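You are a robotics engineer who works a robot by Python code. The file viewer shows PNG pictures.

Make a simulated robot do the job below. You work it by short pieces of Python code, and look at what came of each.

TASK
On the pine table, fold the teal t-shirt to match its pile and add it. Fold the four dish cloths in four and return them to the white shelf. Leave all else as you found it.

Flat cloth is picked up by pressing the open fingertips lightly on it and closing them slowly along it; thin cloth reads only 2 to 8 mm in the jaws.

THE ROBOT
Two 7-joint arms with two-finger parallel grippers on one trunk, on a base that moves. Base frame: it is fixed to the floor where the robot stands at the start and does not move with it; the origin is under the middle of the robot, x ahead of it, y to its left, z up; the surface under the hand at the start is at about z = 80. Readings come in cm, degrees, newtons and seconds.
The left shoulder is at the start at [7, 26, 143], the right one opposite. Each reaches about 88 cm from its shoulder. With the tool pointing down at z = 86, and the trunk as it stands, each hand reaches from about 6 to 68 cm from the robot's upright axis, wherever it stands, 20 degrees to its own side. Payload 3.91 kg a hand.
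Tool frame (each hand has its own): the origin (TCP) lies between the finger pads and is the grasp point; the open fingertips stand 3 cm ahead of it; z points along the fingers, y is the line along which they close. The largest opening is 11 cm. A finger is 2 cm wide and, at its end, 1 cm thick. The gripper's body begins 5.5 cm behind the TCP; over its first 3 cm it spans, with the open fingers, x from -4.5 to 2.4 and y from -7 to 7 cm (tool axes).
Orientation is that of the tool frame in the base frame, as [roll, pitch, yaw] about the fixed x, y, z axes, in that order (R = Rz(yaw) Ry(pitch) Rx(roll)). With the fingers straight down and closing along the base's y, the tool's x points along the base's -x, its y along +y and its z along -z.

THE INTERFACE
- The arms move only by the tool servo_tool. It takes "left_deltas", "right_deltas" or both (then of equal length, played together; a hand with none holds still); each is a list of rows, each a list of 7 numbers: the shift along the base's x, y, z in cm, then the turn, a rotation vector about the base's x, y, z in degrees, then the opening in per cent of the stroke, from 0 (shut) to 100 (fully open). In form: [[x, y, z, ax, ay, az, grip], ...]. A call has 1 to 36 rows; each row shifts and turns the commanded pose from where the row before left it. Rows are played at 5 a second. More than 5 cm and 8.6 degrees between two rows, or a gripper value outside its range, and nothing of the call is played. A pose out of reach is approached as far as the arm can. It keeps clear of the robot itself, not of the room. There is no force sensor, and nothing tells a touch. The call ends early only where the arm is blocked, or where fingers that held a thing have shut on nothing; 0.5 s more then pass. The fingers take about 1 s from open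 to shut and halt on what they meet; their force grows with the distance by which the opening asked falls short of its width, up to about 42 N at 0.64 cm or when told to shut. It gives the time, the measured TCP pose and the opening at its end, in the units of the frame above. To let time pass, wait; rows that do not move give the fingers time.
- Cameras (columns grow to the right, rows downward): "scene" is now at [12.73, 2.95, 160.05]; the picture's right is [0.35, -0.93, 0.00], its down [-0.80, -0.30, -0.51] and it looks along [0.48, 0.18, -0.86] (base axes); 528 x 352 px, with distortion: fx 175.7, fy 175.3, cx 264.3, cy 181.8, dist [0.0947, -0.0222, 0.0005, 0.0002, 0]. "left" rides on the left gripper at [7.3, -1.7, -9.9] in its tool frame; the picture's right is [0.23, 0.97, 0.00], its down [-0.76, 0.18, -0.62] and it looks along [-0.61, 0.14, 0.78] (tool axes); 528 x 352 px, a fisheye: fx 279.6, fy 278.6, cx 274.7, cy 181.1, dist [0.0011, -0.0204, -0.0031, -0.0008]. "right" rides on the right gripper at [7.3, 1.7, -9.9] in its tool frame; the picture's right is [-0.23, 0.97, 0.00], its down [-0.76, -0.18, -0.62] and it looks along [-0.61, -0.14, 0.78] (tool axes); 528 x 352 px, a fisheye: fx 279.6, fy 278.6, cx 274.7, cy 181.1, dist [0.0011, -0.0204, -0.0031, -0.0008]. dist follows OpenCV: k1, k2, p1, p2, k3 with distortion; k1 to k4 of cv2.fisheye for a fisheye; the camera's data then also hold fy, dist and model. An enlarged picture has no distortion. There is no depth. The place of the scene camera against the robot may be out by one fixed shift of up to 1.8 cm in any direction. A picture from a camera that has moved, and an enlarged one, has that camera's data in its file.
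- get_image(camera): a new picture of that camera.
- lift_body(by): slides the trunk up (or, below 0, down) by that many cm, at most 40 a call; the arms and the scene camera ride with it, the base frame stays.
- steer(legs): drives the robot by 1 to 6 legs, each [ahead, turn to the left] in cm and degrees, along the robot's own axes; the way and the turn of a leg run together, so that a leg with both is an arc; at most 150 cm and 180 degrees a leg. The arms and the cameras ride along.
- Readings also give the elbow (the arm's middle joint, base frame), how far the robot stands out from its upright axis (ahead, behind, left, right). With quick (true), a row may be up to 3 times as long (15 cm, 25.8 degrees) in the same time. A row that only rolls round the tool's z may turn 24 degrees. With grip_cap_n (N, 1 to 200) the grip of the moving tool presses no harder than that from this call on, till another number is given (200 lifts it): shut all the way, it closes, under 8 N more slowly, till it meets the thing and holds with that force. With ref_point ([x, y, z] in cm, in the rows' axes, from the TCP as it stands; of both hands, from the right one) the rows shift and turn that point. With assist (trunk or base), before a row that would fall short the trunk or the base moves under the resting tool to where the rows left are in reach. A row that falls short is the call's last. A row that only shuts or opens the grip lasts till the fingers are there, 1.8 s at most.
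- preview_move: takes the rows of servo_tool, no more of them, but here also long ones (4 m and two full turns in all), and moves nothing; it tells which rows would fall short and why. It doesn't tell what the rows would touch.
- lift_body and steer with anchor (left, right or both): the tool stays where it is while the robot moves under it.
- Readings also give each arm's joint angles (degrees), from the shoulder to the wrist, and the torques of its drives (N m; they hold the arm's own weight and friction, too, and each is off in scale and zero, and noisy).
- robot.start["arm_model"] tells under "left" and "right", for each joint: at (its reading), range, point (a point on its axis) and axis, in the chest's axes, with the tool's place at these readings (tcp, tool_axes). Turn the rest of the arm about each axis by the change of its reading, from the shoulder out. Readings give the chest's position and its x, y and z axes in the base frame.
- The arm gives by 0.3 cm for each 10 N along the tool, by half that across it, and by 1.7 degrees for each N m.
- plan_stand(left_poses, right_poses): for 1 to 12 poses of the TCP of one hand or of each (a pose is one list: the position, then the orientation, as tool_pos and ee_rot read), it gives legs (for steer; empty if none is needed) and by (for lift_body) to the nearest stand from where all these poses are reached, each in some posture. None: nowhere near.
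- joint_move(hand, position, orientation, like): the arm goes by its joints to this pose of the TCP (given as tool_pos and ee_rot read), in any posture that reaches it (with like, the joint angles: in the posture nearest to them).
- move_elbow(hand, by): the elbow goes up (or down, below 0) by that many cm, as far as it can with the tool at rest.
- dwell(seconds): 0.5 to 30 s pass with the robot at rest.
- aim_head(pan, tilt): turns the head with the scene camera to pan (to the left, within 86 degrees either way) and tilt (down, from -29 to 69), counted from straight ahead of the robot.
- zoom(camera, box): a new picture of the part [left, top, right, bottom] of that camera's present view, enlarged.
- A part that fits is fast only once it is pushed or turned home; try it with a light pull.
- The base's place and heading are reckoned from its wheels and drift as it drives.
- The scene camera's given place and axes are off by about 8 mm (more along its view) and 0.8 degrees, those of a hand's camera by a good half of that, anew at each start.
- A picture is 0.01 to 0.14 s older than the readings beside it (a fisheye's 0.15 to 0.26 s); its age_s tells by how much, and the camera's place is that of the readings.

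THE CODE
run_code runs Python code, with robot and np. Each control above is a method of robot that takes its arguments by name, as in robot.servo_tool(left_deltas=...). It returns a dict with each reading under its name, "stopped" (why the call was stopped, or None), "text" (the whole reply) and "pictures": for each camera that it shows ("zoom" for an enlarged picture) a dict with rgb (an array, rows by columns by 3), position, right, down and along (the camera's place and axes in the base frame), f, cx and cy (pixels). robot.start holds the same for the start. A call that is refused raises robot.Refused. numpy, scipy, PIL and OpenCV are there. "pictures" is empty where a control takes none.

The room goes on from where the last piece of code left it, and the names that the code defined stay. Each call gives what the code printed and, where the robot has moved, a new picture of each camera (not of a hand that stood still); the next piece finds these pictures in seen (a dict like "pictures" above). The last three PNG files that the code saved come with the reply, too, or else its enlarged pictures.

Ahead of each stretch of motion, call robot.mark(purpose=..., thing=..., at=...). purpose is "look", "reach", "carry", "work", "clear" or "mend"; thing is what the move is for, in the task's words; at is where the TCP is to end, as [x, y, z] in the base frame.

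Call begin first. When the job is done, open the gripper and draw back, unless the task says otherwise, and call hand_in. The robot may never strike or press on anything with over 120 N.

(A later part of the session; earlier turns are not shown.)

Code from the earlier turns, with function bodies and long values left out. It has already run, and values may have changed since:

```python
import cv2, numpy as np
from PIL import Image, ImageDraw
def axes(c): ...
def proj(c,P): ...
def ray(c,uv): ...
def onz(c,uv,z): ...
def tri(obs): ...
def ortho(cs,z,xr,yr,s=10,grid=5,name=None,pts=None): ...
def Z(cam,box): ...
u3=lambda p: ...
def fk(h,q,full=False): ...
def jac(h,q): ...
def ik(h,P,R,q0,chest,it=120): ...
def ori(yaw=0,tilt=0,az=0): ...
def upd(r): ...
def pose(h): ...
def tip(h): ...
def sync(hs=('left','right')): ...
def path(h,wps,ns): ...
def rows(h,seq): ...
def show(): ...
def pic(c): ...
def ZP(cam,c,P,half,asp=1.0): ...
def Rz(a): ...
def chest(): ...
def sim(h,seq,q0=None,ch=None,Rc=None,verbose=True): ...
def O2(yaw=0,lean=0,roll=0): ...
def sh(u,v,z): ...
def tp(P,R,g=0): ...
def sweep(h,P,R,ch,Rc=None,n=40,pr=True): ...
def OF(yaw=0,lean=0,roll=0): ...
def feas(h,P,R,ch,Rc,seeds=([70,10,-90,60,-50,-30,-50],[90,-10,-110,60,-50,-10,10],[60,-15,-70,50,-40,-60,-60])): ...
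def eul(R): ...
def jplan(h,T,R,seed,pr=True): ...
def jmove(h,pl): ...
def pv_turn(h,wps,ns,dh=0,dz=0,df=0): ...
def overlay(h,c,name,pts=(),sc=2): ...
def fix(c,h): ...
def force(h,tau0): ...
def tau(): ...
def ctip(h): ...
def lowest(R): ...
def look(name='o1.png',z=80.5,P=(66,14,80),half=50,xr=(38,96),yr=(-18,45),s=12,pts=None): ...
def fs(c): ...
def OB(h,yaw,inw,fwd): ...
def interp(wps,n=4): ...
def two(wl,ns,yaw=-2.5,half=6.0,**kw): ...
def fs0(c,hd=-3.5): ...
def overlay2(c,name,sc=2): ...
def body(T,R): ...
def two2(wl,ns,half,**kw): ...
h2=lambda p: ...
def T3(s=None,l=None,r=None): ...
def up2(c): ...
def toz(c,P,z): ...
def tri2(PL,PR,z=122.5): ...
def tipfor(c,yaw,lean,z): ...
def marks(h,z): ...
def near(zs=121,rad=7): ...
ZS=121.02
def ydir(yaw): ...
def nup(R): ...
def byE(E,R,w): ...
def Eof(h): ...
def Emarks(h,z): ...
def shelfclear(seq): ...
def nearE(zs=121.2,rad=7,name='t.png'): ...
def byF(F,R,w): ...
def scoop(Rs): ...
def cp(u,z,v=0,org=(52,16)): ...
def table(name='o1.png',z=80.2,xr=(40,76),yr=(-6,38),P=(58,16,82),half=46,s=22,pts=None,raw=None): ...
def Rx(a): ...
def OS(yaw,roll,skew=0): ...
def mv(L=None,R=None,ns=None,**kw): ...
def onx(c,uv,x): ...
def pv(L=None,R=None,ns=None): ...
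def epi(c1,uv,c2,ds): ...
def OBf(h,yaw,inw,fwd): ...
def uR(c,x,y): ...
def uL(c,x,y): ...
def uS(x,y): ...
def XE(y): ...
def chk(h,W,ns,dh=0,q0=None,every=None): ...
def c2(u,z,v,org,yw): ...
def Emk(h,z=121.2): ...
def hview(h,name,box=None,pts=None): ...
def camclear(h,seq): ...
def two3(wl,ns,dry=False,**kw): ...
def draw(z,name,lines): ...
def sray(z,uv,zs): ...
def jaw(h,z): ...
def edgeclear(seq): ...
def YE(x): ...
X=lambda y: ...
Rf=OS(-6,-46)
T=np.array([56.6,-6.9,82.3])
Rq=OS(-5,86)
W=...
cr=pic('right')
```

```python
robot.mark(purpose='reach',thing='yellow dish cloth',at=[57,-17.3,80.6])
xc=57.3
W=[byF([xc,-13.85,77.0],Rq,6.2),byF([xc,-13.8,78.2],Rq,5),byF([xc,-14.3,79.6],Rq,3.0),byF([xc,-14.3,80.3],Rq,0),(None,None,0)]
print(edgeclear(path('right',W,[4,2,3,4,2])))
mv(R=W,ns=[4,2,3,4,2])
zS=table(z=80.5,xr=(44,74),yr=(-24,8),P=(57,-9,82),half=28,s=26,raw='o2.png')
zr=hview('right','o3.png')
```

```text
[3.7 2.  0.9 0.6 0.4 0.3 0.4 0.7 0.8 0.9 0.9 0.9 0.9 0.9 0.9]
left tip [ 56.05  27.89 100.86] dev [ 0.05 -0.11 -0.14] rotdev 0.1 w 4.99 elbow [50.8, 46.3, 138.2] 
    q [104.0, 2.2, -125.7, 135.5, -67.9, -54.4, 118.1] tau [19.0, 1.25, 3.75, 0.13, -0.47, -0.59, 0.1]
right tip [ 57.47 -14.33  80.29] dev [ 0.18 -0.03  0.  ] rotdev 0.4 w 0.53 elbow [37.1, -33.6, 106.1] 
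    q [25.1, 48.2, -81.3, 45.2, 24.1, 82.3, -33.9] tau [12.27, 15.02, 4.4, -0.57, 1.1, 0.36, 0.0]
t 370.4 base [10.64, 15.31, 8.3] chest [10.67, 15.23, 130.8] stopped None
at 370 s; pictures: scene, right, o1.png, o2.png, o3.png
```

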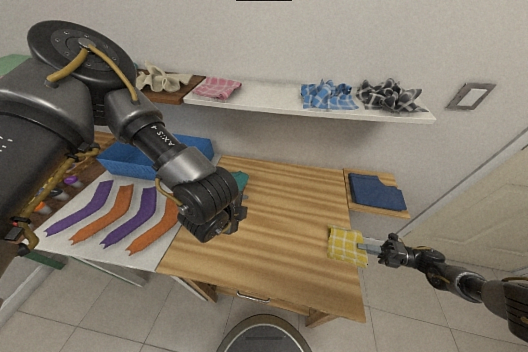

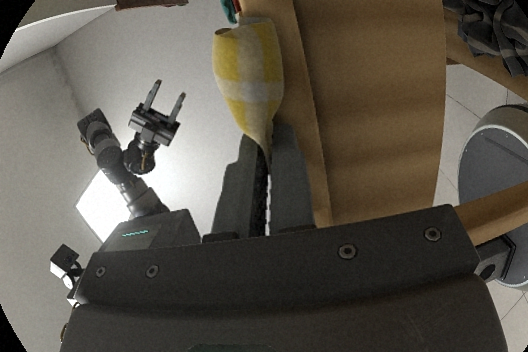

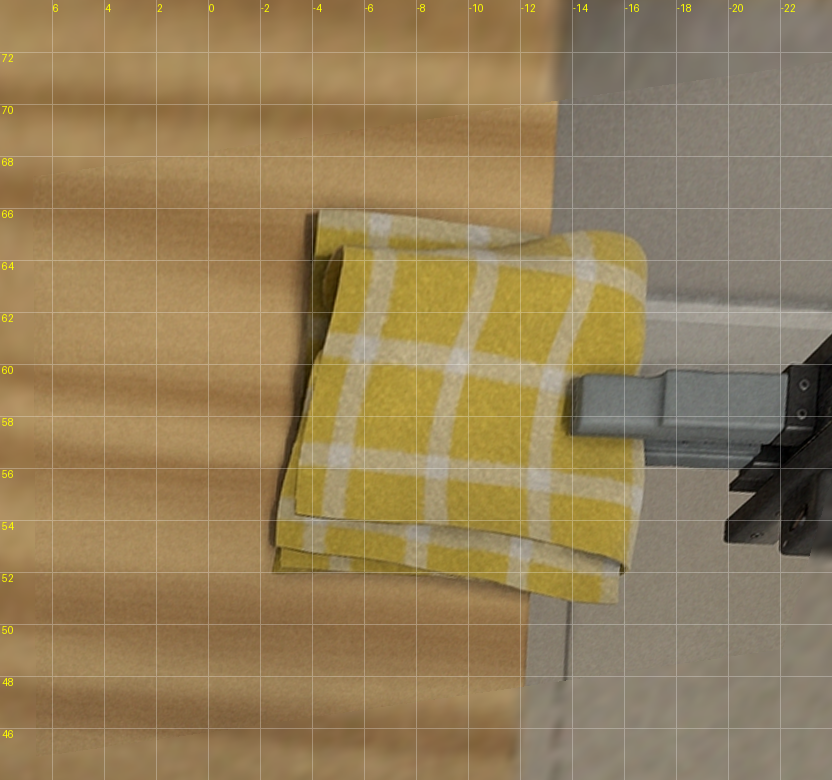

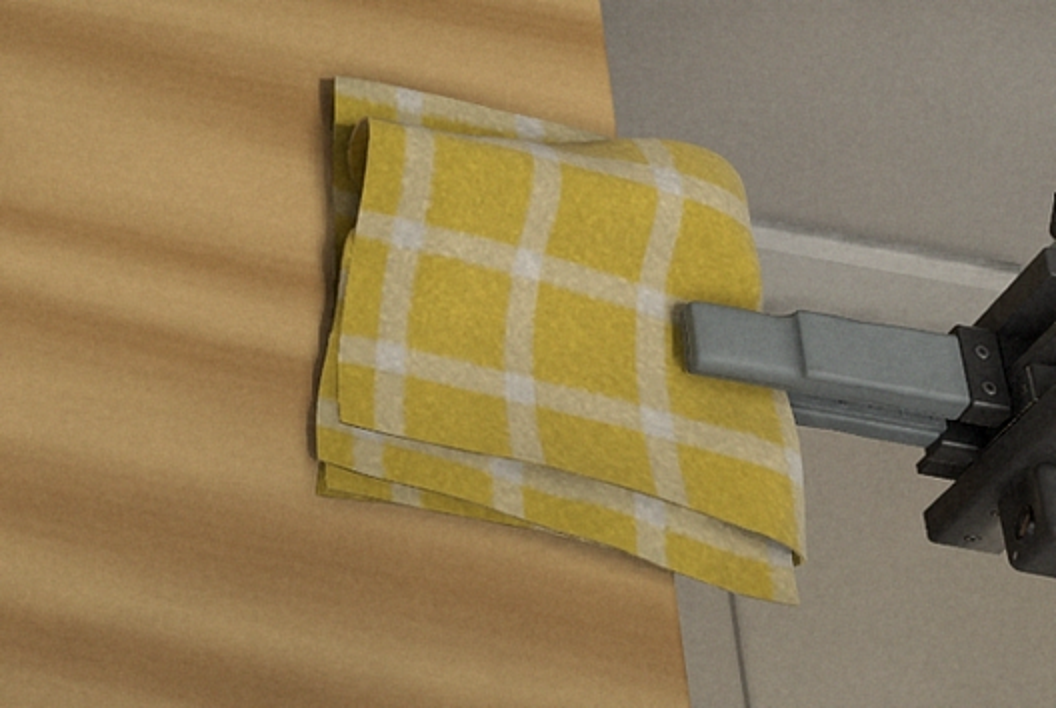

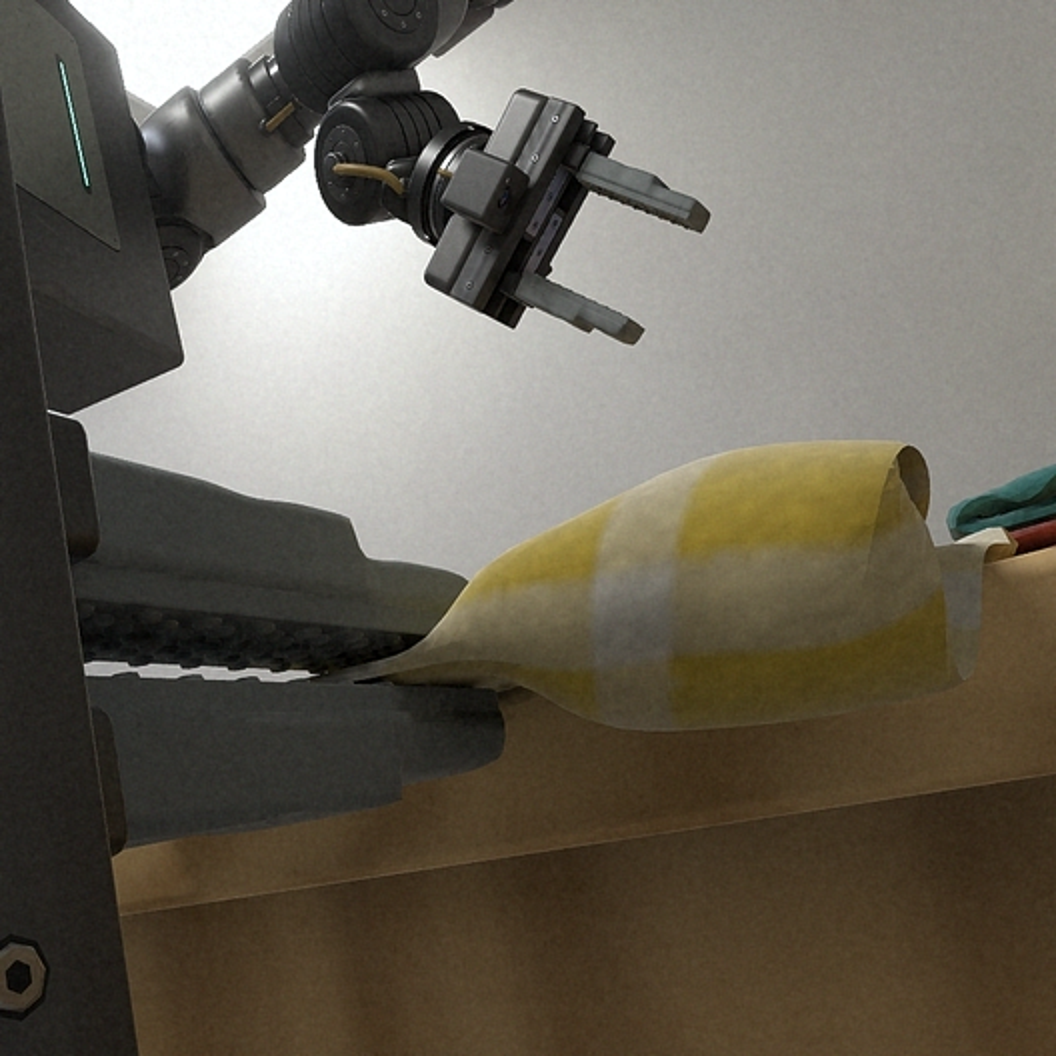

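```python
robot.mark(purpose='carry',thing='yellow dish cloth',at=[75,24.5,132])
W=[((57.2,-15.5,85),OS(-5,70),0),((57.5,-14,93),OS(-12,50),0),((61,-5,107),OS(-38,40),0),((68,10,121),OS(-68,38),0),((76,24.5,129.5),OS(-93,38),0)]
W2=[((79,25,127),OS(-93,38),0),((84,25,125),OS(-93,39),0),((89,25,124.6),OS(-93,42),0),((94,25,124.4),OS(-93,46),0)]
seq=path('right',W+W2,[2,2,4,4,4,2,2,2,3]); print(robot.preview_move(right_deltas=rows('right',seq))['text'])
mv(R=W,ns=[3,4,5,5,5])
c=pic('scene'); zz=fs(ZP('scene',c,(77,24,123),40,1.5)); Image.fromarray(up2(zz)).save('o3.png')
```

```text
right hand would fall short: row 23, 24, 25 (row 23: the arm would meet the robot's body; short by 1.0 cm and 1.0 degrees; another posture of the arm reaches the last pose; with assist the robot looks for a place from which the rows are in reach)
left tip [ 56.04  27.87 100.87] dev [ 0.04 -0.13 -0.13] rotdev 0.2 w 4.99 elbow [50.8, 46.3, 138.2] 
    q [104.1, 2.2, -125.6, 135.5, -67.9, -54.4, 118.1] tau [18.67, 0.65, 3.76, 0.12, -0.43, -0.48, 0.13]
right tip [ 76.15  24.53 129.45] dev [ 0.14  0.01 -0.05] rotdev 0.3 w 0.35 elbow [48.1, 3.8, 154.1] 
    q [131.6, -10.0, -116.8, 71.0, -71.7, 11.5, 90.2] tau [23.08, 7.73, 3.7, -4.24, 0.13, -0.56, 0.05]
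t 376.0 base [10.64, 15.31, 8.3] chest [10.66, 15.2, 130.74] stopped None
at 377 s; pictures: scene, right, o3.png
```

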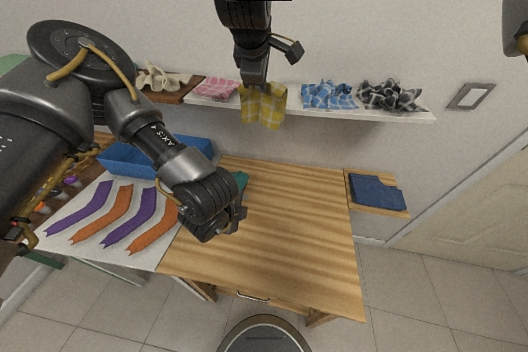

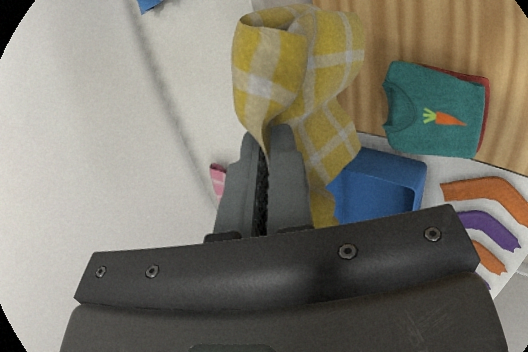

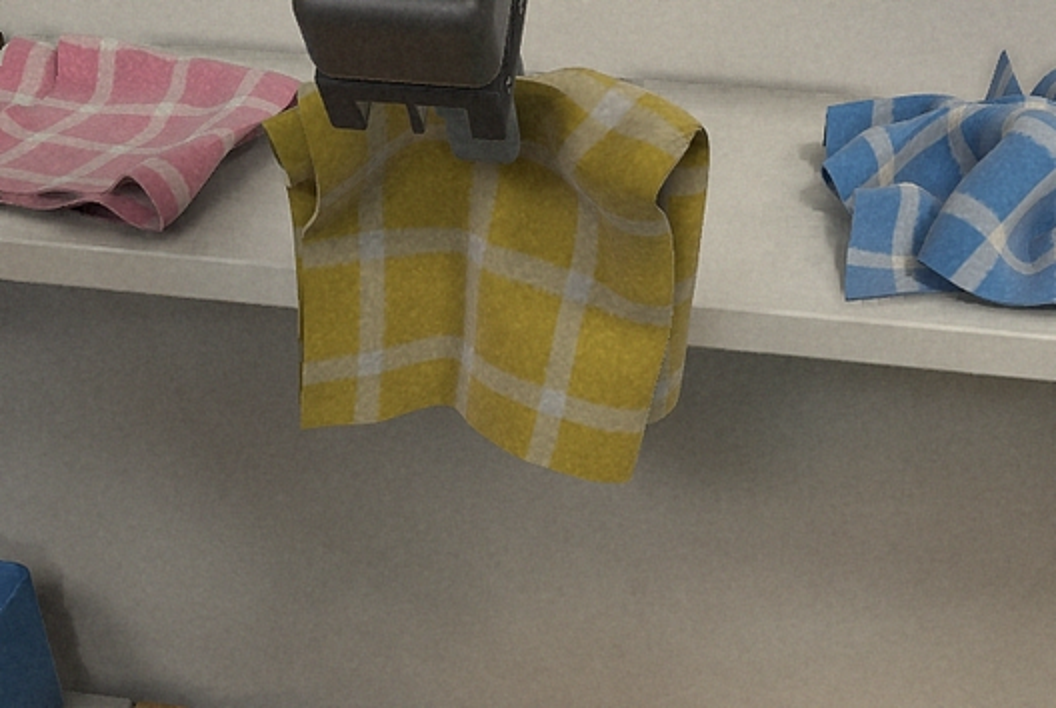

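```python
for yaw,roll,y,z in ((-93,50,24,124.9),(-88,46,24,124.5),(-88,50,24,124.9),(-85,46,24,124.5),(-85,50,24,124.9),(-93,54,24,125.2)):
    W2=[((79,24.5,127),OS(-92,39),0),((84,24.3,125),OS((yaw-92)/2,41),0),((89,y,z),OS(yaw,roll-3),0),((94,y,z),OS(yaw,roll),0)]
    print(yaw,roll,y,pv(R=W2,ns=[3,4,4,4])[:200])
```

```text
-93 50 24 rows 15 max step 1.4 cm 1.5 deg every row is in reach
-88 46 24 rows 15 max step 1.4 cm 0.8 deg every row is in reach
-88 50 24 rows 15 max step 1.4 cm 1.6 deg every row is in reach
-85 46 24 rows 15 max step 1.4 cm 1.0 deg every row is in reach
-85 50 24 rows 15 max step 1.4 cm 1.7 deg every row is in reach
-93 54 24 rows 15 max step 1.4 cm 2.5 deg every row is in reach
at 377 s; pictures: scene
```

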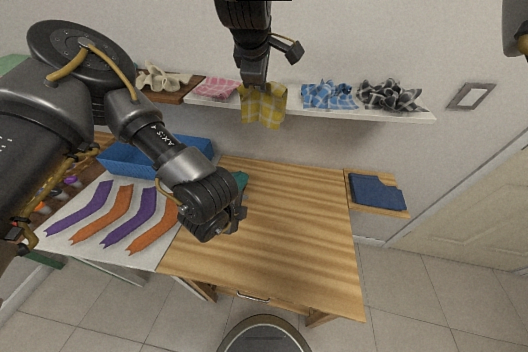

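```python
robot.mark(purpose='carry',thing='yellow dish cloth',at=[92,24,126.5])
W2=[((79,24.5,127),OS(-92,39),0),((84,24.3,125),OS(-90,41),0),((89,24,124.5),OS(-88,43),0),((94,24,124.4),OS(-88,46),0)]
mv(R=W2,ns=[3,4,4,4])
c=pic('scene'); zz=fs(ZP('scene',c,(90,24,122),26,1.5)); Image.fromarray(up2(zz)).save('o3.png')
cr=pic('right'); Image.fromarray(np.rot90(up2(cr),-1).copy()).save('o2.png')
```

```text
left tip [ 56.03  27.89 100.87] dev [ 0.03 -0.11 -0.13] rotdev 0.1 w 4.99 elbow [50.8, 46.3, 138.2] 
    q [104.1, 2.2, -125.6, 135.5, -67.9, -54.4, 118.1] tau [18.68, 1.16, 4.05, 0.24, -0.45, -0.55, 0.13]
right tip [ 94.12  24.11 124.36] dev [ 0.12  0.1  -0.04] rotdev 0.5 w 0.35 elbow [52.2, 11.0, 139.0] 
    q [108.0, -22.0, -146.0, 17.4, -50.9, 26.5, 67.0] tau [30.0, 4.51, 0.09, -5.57, 0.56, -0.56, -0.01]
t 380.4 base [10.64, 15.31, 8.3] chest [10.65, 15.23, 130.74] stopped None
at 380 s; pictures: scene, right, o3.png, o2.png
```

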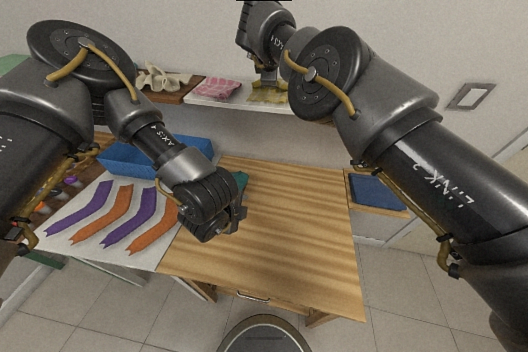

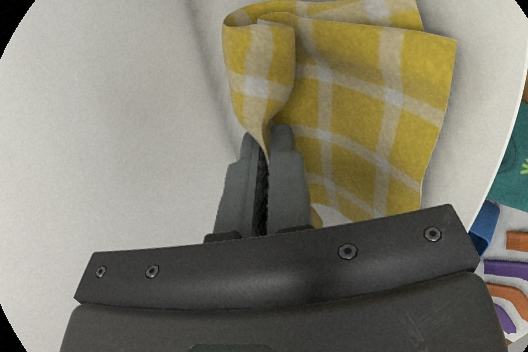

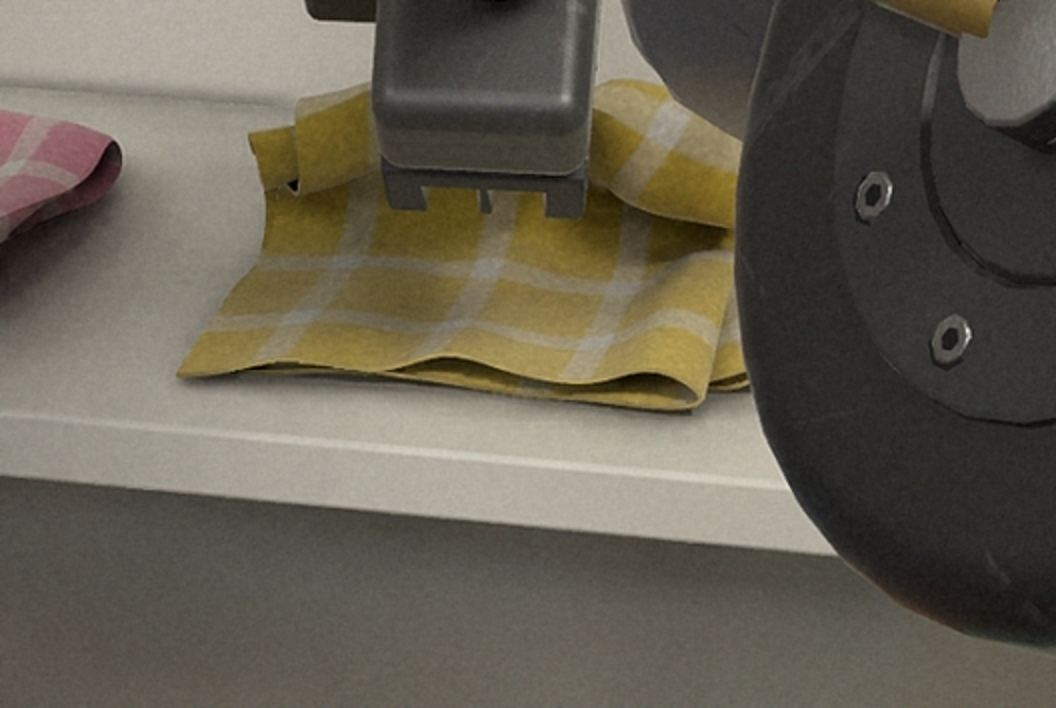

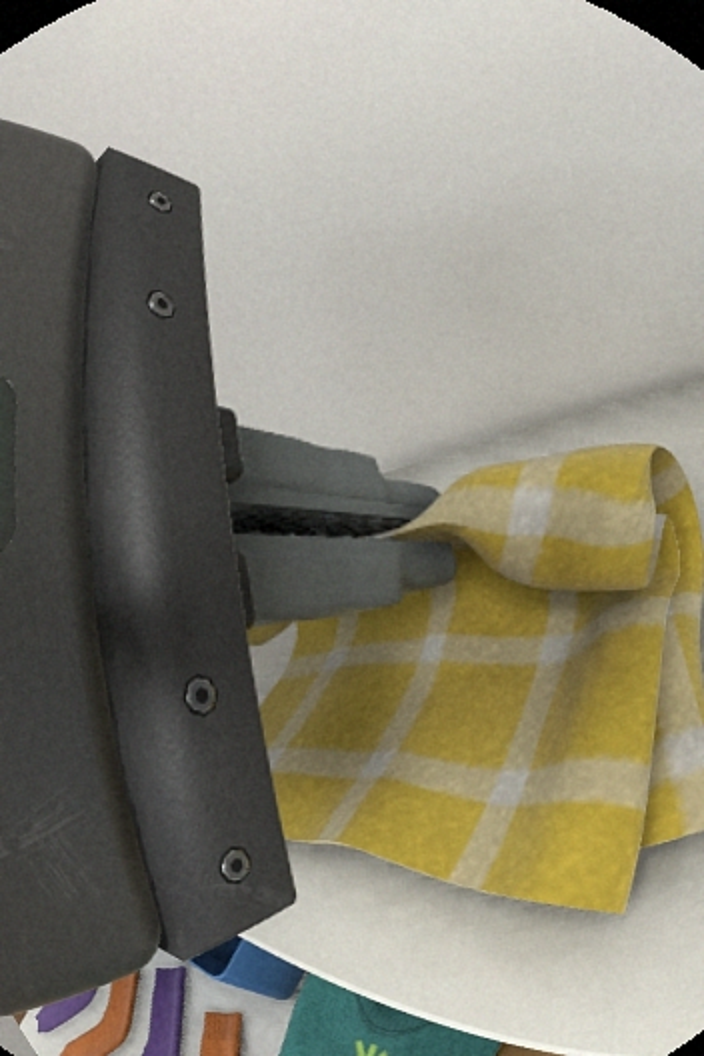

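```python
robot.mark(purpose='clear',thing='yellow dish cloth',at=[78,10,131])
W=[byF([93.7,24,124.7],OS(-88,49),2.2),byF([94.0,24,126.5],OS(-88,55),4),byF([94.2,24,129.2],OS(-88,60),5),((88,19,133),OS(-85,60),6),((76,4,129),OS(-78,60),8)]
print(pv(R=W,ns=[3,3,3,3,5]))
mv(R=W,ns=[3,3,3,3,5])
c=pic('scene'); zz=fs(ZP('scene',c,(90,27,122),36,1.5)); Image.fromarray(up2(zz)).save('o3.png')
```

```text
rows 17 max step 4.6 cm 2.0 deg every row is in reach
left tip [ 56.01  27.77 100.9 ] dev [ 0.01 -0.23 -0.1 ] rotdev 0.2 w 4.99 elbow [50.8, 46.3, 138.2] 
    q [103.9, 2.2, -125.7, 135.4, -67.9, -54.5, 118.0] tau [19.78, 1.31, 3.61, -0.01, -0.53, -0.44, 0.2]
right tip [ 76.13   3.95 129.1 ] dev [ 0.12 -0.05  0.08] rotdev 0.5 w 8.02 elbow [50.1, -23.8, 151.1] 
    q [129.5, 33.2, -111.7, 122.2, -66.3, -31.9, 82.9] tau [20.56, -3.38, 7.15, -3.39, 0.24, -0.62, -0.02]
t 384.4 base [10.64, 15.31, 8.3] chest [10.63, 15.11, 130.86] stopped None
at 384 s; pictures: scene, right, o3.png
```

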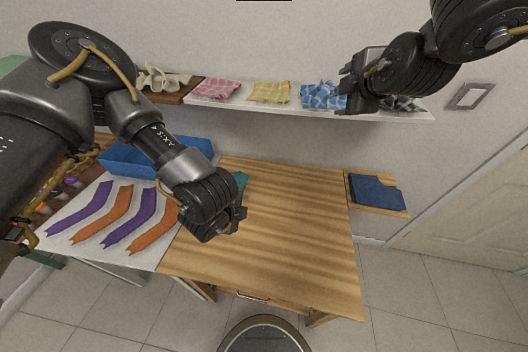

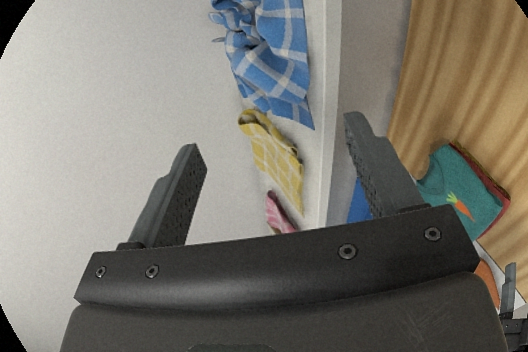

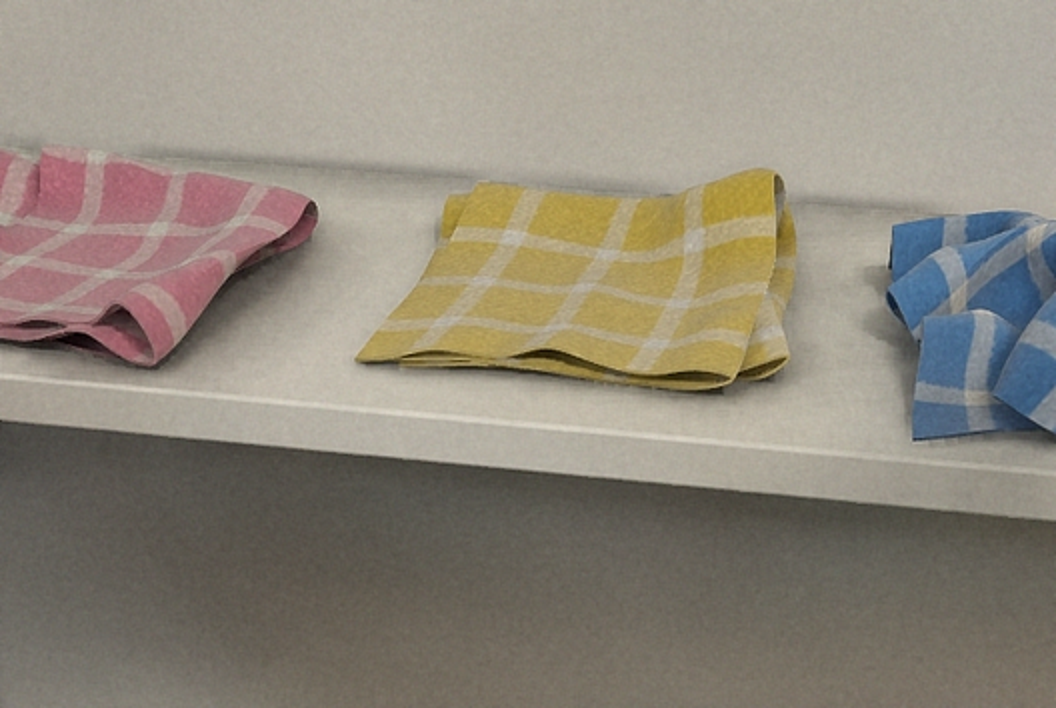

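```python
cr=pic('right'); z2=fix(ZP('right',cr,(88,4,122),75,1.0),'right'); Image.fromarray(np.rot90(up2(z2),-1).copy()).save('o2.png')
ortho([fix(cr,'right'),z2],121.15,(78,104),(-12,18),s=30,grid=2,name='o1.png')
```

```text
at 384 s; pictures: o2.png, o1.png
```

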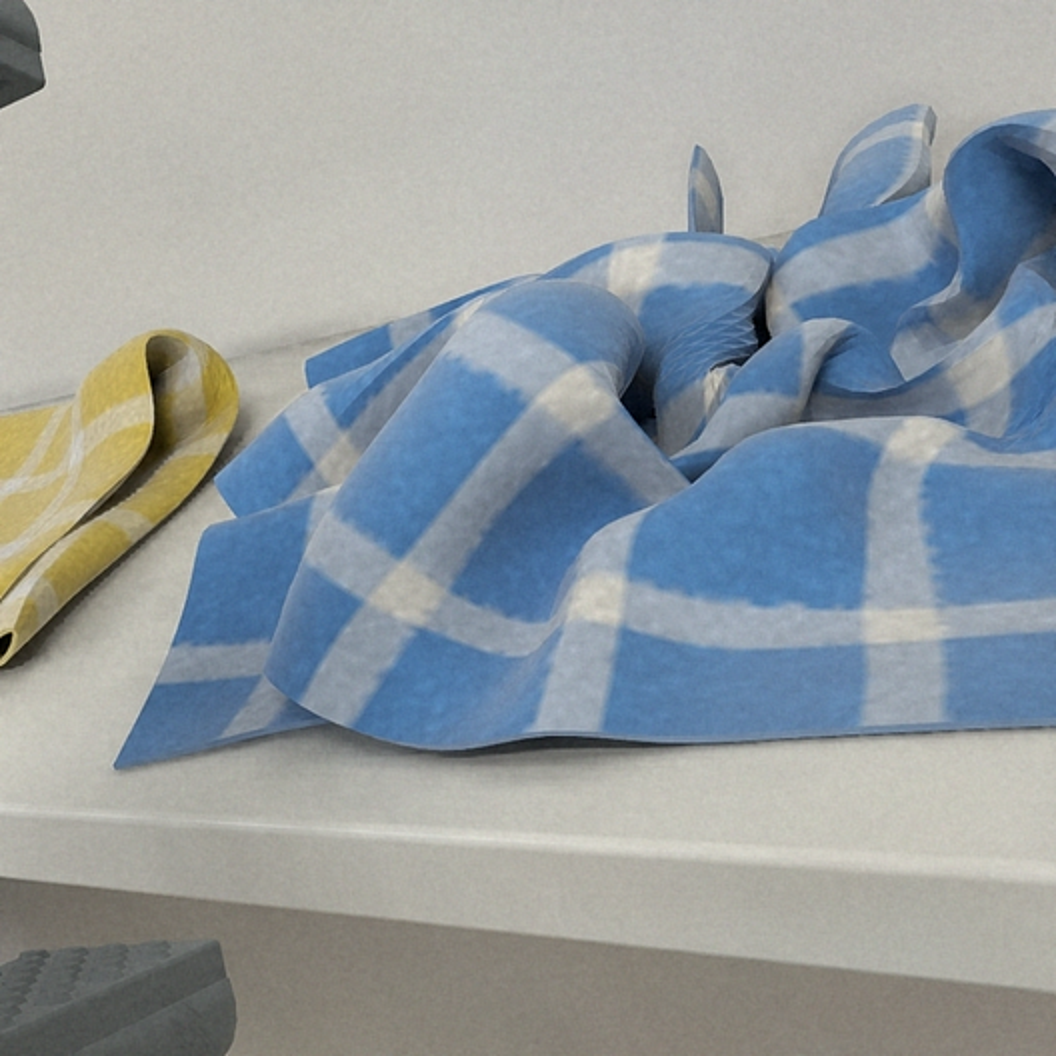

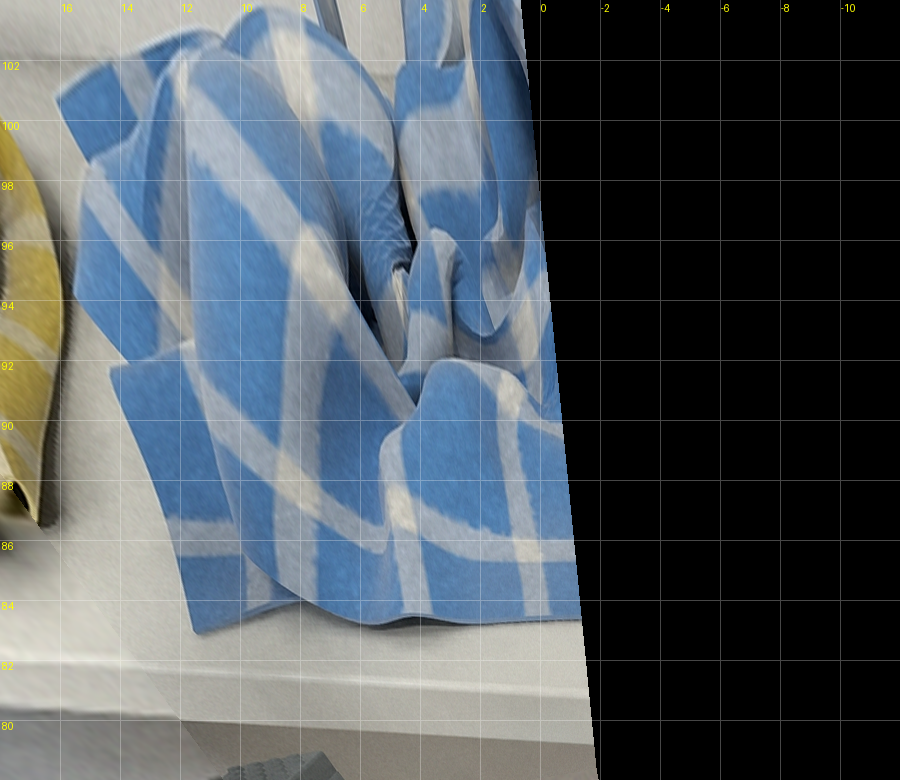

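```python
def rotW(W,dh):
    b=np.array([10.65,15.25,0]); Q=Rz(-dh)
    return [(b+Q@(np.array(p,float)-b),Q@R,g) for p,R,g in W]
def pvh(h,W,dh,n=2):
    s=path(h,rotW(W,dh),[n]*len(W)); t=robot.preview_move(**{h+'_deltas':rows(h,s)})['text']
    return t[:170]
def plan(h,E,yaw,ox,ys):
    sg=1 if h=='left' else -1; org=(ox,-1.7); yw=-3; O=OBf
    W=[byE([80,E[1],124],O(h,yaw,0,58),9),byE([E[0],E[1],121],O(h,yaw,0,60),9),byE([XE(E[1]),E[1],121],O(h,yaw,0,76),0),
       ((69,ys+sg*8.2,126),O(h,0,14,54),0),((61,(ys-1.7)/2+sg*11,119),O(h,0,18,32),0),(c2(-0.5,107,sg*12.5,org,yw),O(h,yw,18,2),0),(c2(14.5,92.5,sg*12.6,org,yw),O(h,yw,18,-5),0),(c2(2.7,82,sg*12.6,org,yw),O(h,yw-3,14,39),0)]
    if h=='right': W+=[((ox+2,-18.5,84.5),OBf('right',15,22,25),3),byE([ox+3.3,-12,80],OS(-7,62),7),((ox+3.3,-13.6,80.4),OS(-7,76),0),((ox+2.6,-23,90.6),OS(-7,16),0),((ox+4.6,-6.9,82.3),OS(-6,-46),0),((ox+4.3,-18,89.5),OS(-6,18),0),((ox+5,-19,80),OS(-5,86),0),((ox+5.3,-13.8,80.6),OS(-5,86),0),((61,-8,107),OS(-45,40),0),((74,ys,129.5),OS(-93,38),0)]
    return W
for dh in (-5,-8,-11):
    print('heading',8.3+dh)
    print('  L',pvh('left',plan('left',(86.3,11.3),-15,52,4),dh))
    print('  R',pvh('right',plan('right',(87,-4),15,52,4),dh))
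```

```text
heading 3.3000000000000007
  L every row is in reach
  R every row is in reach
heading 0.3000000000000007
  L every row is in reach
  R every row is in reach
heading -2.6999999999999993
  L every row is in reach
  R right hand would fall short: row 26 (row 26: the arm would meet the other arm; short by 0.5 cm and 2.0 degrees; another posture of the arm reaches the last pose; with ass
at 384 s; pictures: scene
```

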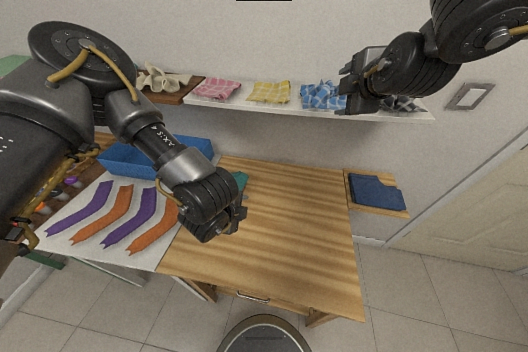

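```python
for dh in (-8,-14,-18,-22):
    for yaw in (-20,-35):
        print(round(8.3+dh),yaw,'L',pvh('left',plan('left',(86.5,-8.3),yaw,52,-15),dh))
for dh in (-14,-18,-22):
    W=plan('right',(87,-23.5),10,52,-15); print(round(8.3+dh),'R',pvh('right',W[:12],dh))
```

```text
0 -20 L left hand would fall short: row 2, 3, 4, 5, 6, 7, 8, 9 (row 2: the arm would meet the other arm; short by 4.1 cm and 3.0 degrees; another posture of the arm reaches the l
0 -35 L left hand would fall short: row 2, 7, 8, 9 (row 2: the arm would meet the other arm; short by 0.8 cm and 1.0 degrees; another posture of the arm reaches the last pose; wi
-6 -20 L every row is in reach
-6 -35 L every row is in reach
-10 -20 L every row is in reach
-10 -35 L every row is in reach
-14 -20 L every row is in reach
-14 -35 L every row is in reach
-6 R every row is in reach
-10 R every row is in reach
-14 R every row is in reach
at 384 s; pictures: scene
```

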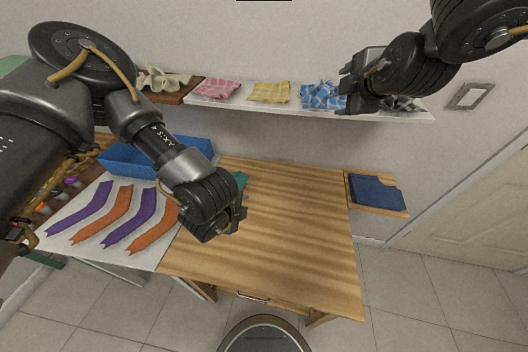

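```python
for dh in (-8,-13):
    W=plan('right',(87,-4),15,51,4)+[((93,4,124.4),OS(-88,46),0)]
    o=chk('right',W,[8]*len(W),dh=dh); print()
W=plan('left',(86.5,-8.3),-25,51,-15); o=chk('left',W,[8]*len(W),dh=-13)
```

```text
right 0 [ 77.7  -4.6 120.2] [ 115.   41. -112.  115.  -44.  -34.   51.] err 0.01
right 1 [ 84.8  -4.6 117.1] [ 107.   38. -113.  100.  -31.  -32.   37.] err 0.02
right 2 [ 81.7  -4.  121. ] [ 104.   44. -114.  113.   -9.  -49.   22.] err 0.01
right 3 [ 69.   -4.2 126. ] [ 128.   42. -110.  131.  -58.  -27.   79.] err 0.01
right 4 [ 61.   -9.8 119. ] [ 129.   56. -112.  134.  -58.   -4.   75.] err 0.0
right 5 [ 49.8 -14.2 107. ] [ 120.   62. -121.  135.  -60.   10.   76.] err 0.0
right 6 [ 64.8 -15.   92.5] [  96.   42. -125.   88.  -48.   21.   53.] err 0.0
right 7 [ 53.  -14.4  82. ] [  58.   59. -128.  121.   29.  -49.   -1.] err 0.01
right 8 [ 53.  -18.5  84.5] [  81.   67. -132.  112.  -13.   -6.   11.] err 0.0
right 9 [ 54.1 -13.6  76.9] [  56.   49. -131.   70.   25.   44.  -36.] err 0.01
right 10 [ 54.3 -13.6  80.4] [  45.   50. -116.   62.   34.   60.  -29.] err 0.0
right 11 [ 53.6 -23.   90.6] [ 107.   59. -145.  111.  -37.    4.  -37.] err 0.02
right 12 [55.6 -6.9 82.3] [  79.  -13. -145.   72.  -82.    9.    4.] err 0.51
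right 13 [ 55.3 -18.   89.5] [  99.   55. -135.  110.  -37.    3.  -34.] err 0.01
right 14 [ 56 -19  80] [ 34.  38. -86.  27.  15.  95. -39.] err 0.02
right 15 [ 56.3 -13.8  80.6] [ 35.  42. -91.  44.  19.  81. -36.] err 0.01
right 16 [ 61  -8 107] [  96.   62. -101.  131.  -47.  -16.   18.] err 0.0
right 17 [ 74.    4.  129.5] [ 126.   14. -100.   95.  -82.   -3.   83.] err 0.01
right 18 [ 93.    4.  124.4] [ 112.    5. -111.   53.  -57.   -5.   49.] err 0.01

right 0 [ 77.7  -4.6 120.2] [ 113.   34. -111.  110.  -41.  -32.   49.] err 0.02
right 1 [ 84.8  -4.6 117.1] [ 106.   30. -113.   94.  -29.  -29.   37.] err 0.02
right 2 [ 81.7  -4.  121. ] [ 103.   36. -114.  108.   -8.  -46.   23.] err 0.0
right 3 [ 69.   -4.2 126. ] [ 125.   37. -108.  126.  -55.  -26.   75.] err 0.0
right 4 [ 61.   -9.8 119. ] [ 125.   49. -110.  130.  -55.   -4.   72.] err 0.0
right 5 [ 49.8 -14.2 107. ] [ 117.   55. -118.  131.  -58.   11.   74.] err 0.0
right 6 [ 64.8 -15.   92.5] [  95.   34. -124.   82.  -49.   24.   51.] err 0.0
right 7 [ 53.  -14.4  82. ] [  61.   54. -127.  119.   20.  -48.    5.] err 0.01
right 8 [ 53.  -18.5  84.5] [  82.   60. -131.  109.  -14.   -4.   13.] err 0.0
right 9 [ 54.1 -13.6  76.9] [  58.   44. -130.   67.   21.   46.  -36.] err 0.01
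right 10 [ 54.3 -13.6  80.4] [  49.   44. -116.   59.   28.   62.  -31.] err 0.0
right 11 [ 53.6 -23.   90.6] [ 106.   50. -145.  108.  -33.    7.  -35.] err 0.01
right 12 [55.6 -6.9 82.3] [  79.  -18. -145.   68.  -82.    9.   -1.] err 1.39
right 13 [ 55.3 -18.   89.5] [  97.   47. -132.  106.  -38.    5.  -34.] err 0.02
right 14 [ 56 -19  80] [ 40.  27. -93.  10.  -0. 103. -51.] err 0.11
right 15 [ 56.3 -13.8  80.6] [ 41.  36. -93.  39.  -0.  83. -51.] err 0.08
right 16 [ 61  -8 107] [ 85.  55. -84. 126. -55. -15.  16.] err 0.0
right 17 [ 74.    4.  129.5] [123.   9. -96.  88. -82.  -4.  78.] err 0.01
right 18 [ 93.    4.  124.4] [ 110.   -5. -109.   39.  -56.   -1.   42.] err 0.02

left 0 [ 77.8  -7.3 120.2] [ 115.  -15. -115.   74.  -47.  -24.   72.] err 0.02
left 1 [ 84.5  -7.3 117.1] [ 108.  -17. -122.   59.  -36.  -20.   62.] err 0.01
left 2 [ 81.4  -8.3 121. ] [ 111.  -16. -123.   73.  -33.  -43.   68.] err 0.0
left 3 [ 69.   -6.8 126. ] [119. -18. -96.  80. -77. -25.  97.] err 0.0
left 4 [ 61.    2.7 119. ] [112.  -1. -88. 108. -81. -15. 111.] err 0.0
left 5 [ 51.2  10.8 107. ] [ 95.  12. -87. 121. -75.  -2. 111.] err 0.0
left 6 [66.1 10.1 92.5] [ 83.   7. -99.  71. -64.   8.  67.] err 0.01
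left 7 [54.4 10.7 82. ] [  66.    7. -119.  108.  -39.  -71.   71.] err 0.02
at 384 s; pictures: none, as the robot has not moved
```

```python
robot.mark(purpose='reach',thing='blue dish cloth',at=[72,-5,131])
upd(robot.steer(legs=[[0,-8]])); sync(); show()
cr=pic('right'); z2=fix(ZP('right',cr,(87,-3,122),75,1.0),'right'); Image.fromarray(np.rot90(up2(z2),-1).copy()).save('o2.png')
ortho([fix(cr,'right'),z2],121.15,(78,100),(-14,18),s=30,grid=2,name='o1.png')
c=pic('scene'); z1=fs(ZP('scene',c,(88,6,122),24,1.5)); Image.fromarray(up2(z1)).save('o3.png')
```

```text
left tip [ 57.37  21.57 100.85] dev [0. 0. 0.] rotdev 0.0 w 4.99 elbow [54.7, 40.4, 138.2] 
    q [103.9, 2.1, -125.7, 135.4, -67.9, -54.5, 118.0] tau [19.04, 1.53, 4.01, 0.0, -0.46, -0.66, 0.05]
right tip [ 73.98  -4.77 128.97] dev [0. 0. 0.] rotdev 0.0 w 8.02 elbow [44.3, -28.8, 151.1] 
    q [129.5, 33.1, -111.8, 122.2, -66.5, -31.7, 83.1] tau [20.97, -2.88, 7.58, -3.52, 0.16, -0.66, 0.01]
t 386.1 base [10.2, 14.87, 0.2] chest [10.68, 15.35, 130.86] stopped None
at 386 s; pictures: scene, right, left, o2.png, o1.png, o3.png
```

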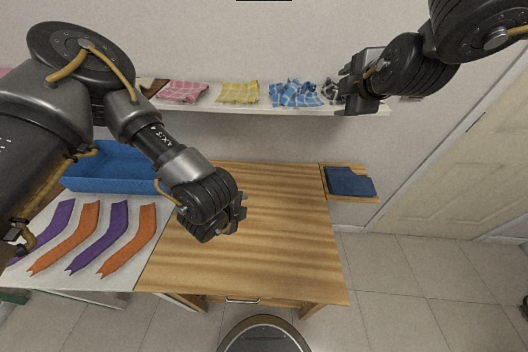

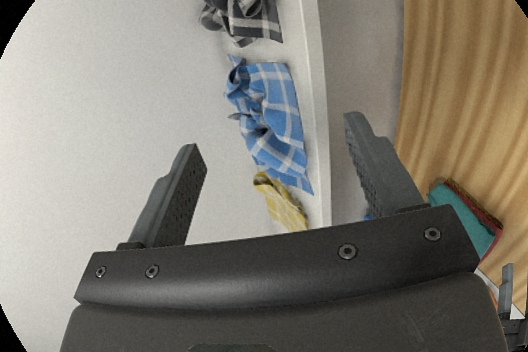

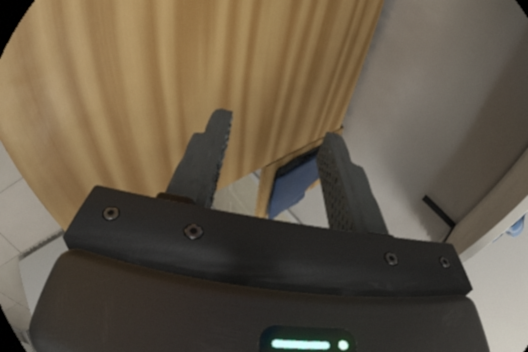

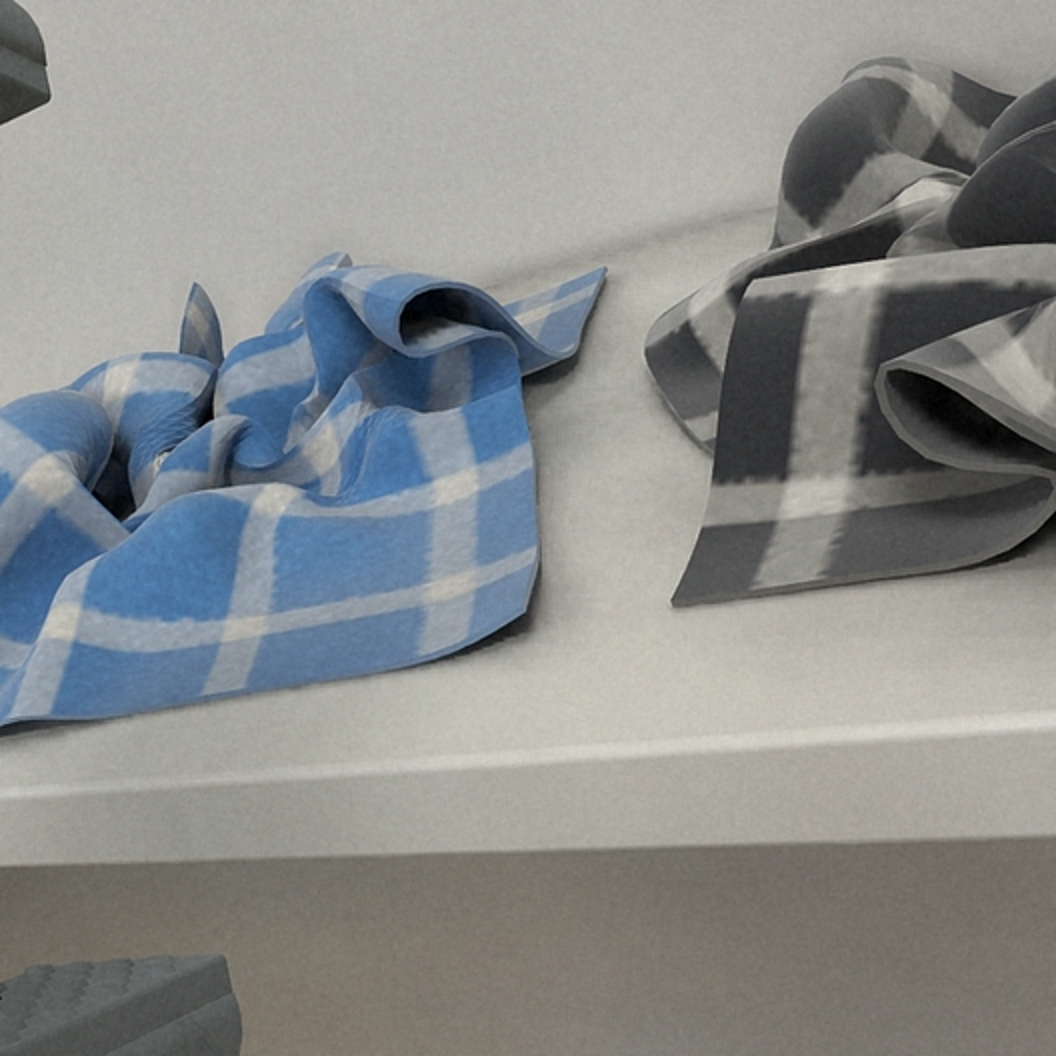

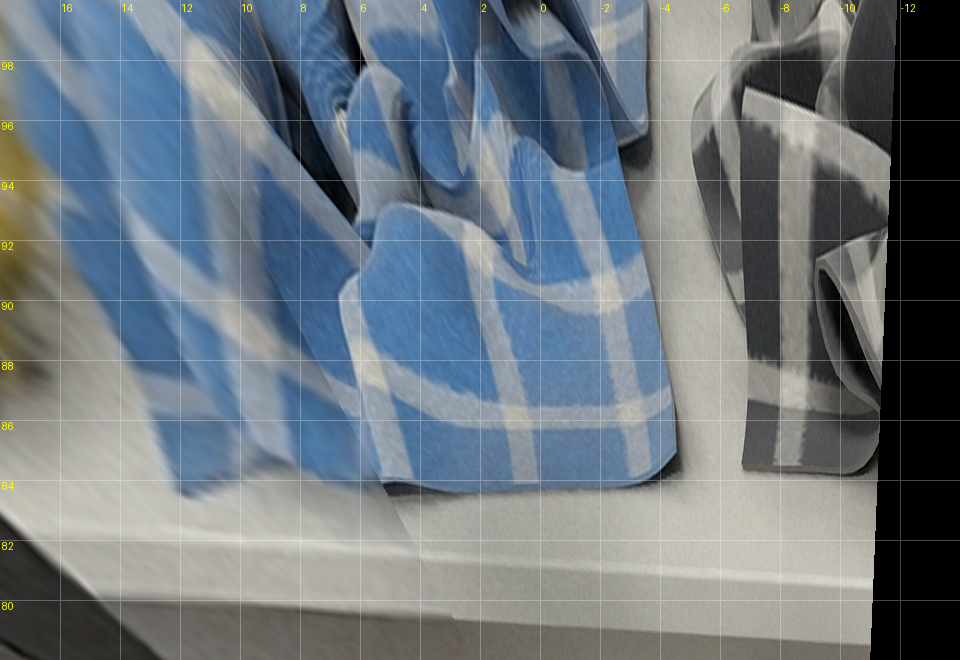

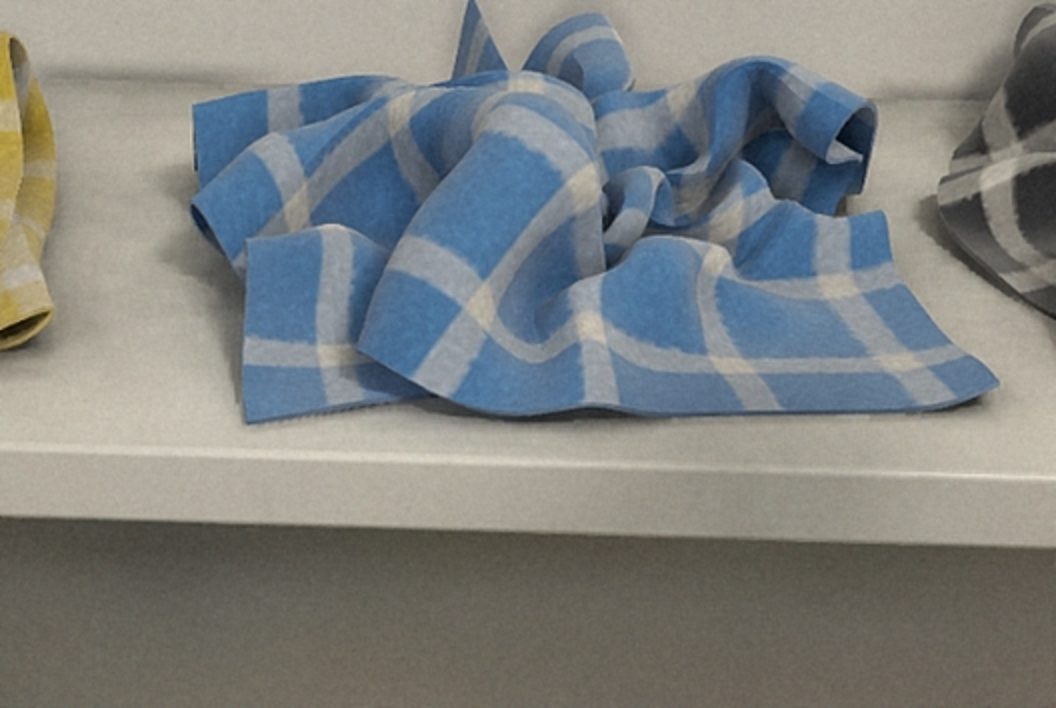

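```python
robot.mark(purpose='reach',thing='blue dish cloth',at=[82,12,121])
RL=OBf('left',-13,0,60); RR=OBf('right',20,0,60)
EL=np.array([86.4,11.3,ZS]); ER=np.array([86.9,-3.3,ZS])
Lw=[((66,18,112),OBf('left',-8,4,52),7),byE([80,13.2,124],RL,9),byE([83.5,12,124],RL,9),byE(EL+[0,0,2.4],RL,9)]
Rw=[((75.5,-5,126.5),OBf('right',10,0,60),8.5),byE([81,-5,125.5],RR,9),byE([84,-4.2,124.2],RR,9),byE(ER+[0,0,2.4],RR,9)]
for h,w in (('left',Lw),('right',Rw)): s=path(h,w,[4,5,2,3]); print(shelfclear(s),camclear(h,s).min())
mv(L=Lw,R=Rw,ns=[4,5,2,3])
edge=lambda h:[[XE(y),y,121.0] for y in Eof(h)[1]+np.array([-3,-1.5,0,1.5,3,4.5])]
zl=hview('left','o1.png',pts=np.vstack([Emk('left'),edge('left')])); zr=hview('right','o2.png',pts=np.vstack([Emk('right'),edge('right')]))
```

```text
[23.6 20.2 17.  14.2 11.5  9.   6.7  5.3  4.   3.1  3.   2.9  2.7  2.4] 7.7
[10.1  9.5  8.9  8.3  7.6  6.9  6.2  5.4  4.5  3.3  2.4  2.2  1.9  1.6] 3.7
left tip [ 84.21  11.78 119.63] dev [ 0.   -0.03  0.11] rotdev 0.2 w 8.94 elbow [52.9, 38.6, 144.3] 
    q [112.8, -0.2, -116.4, 83.4, -46.2, -31.3, 69.0] tau [24.96, 2.87, 5.16, -3.77, 0.23, -0.73, 0.13]
right tip [ 84.69  -4.25 119.58] dev [-0.1  -0.17  0.05] rotdev 0.3 w 9.02 elbow [47.7, -32.6, 139.3] 
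    q [107.7, 39.9, -110.5, 99.8, -30.5, -25.8, 32.3] tau [25.47, -0.74, 9.36, -2.2, 1.4, -0.38, 0.01]
t 390.1 base [10.2, 14.87, 0.2] chest [10.65, 15.24, 130.91] stopped None
at 390 s; pictures: scene, right, left, o1.png, o2.png
```

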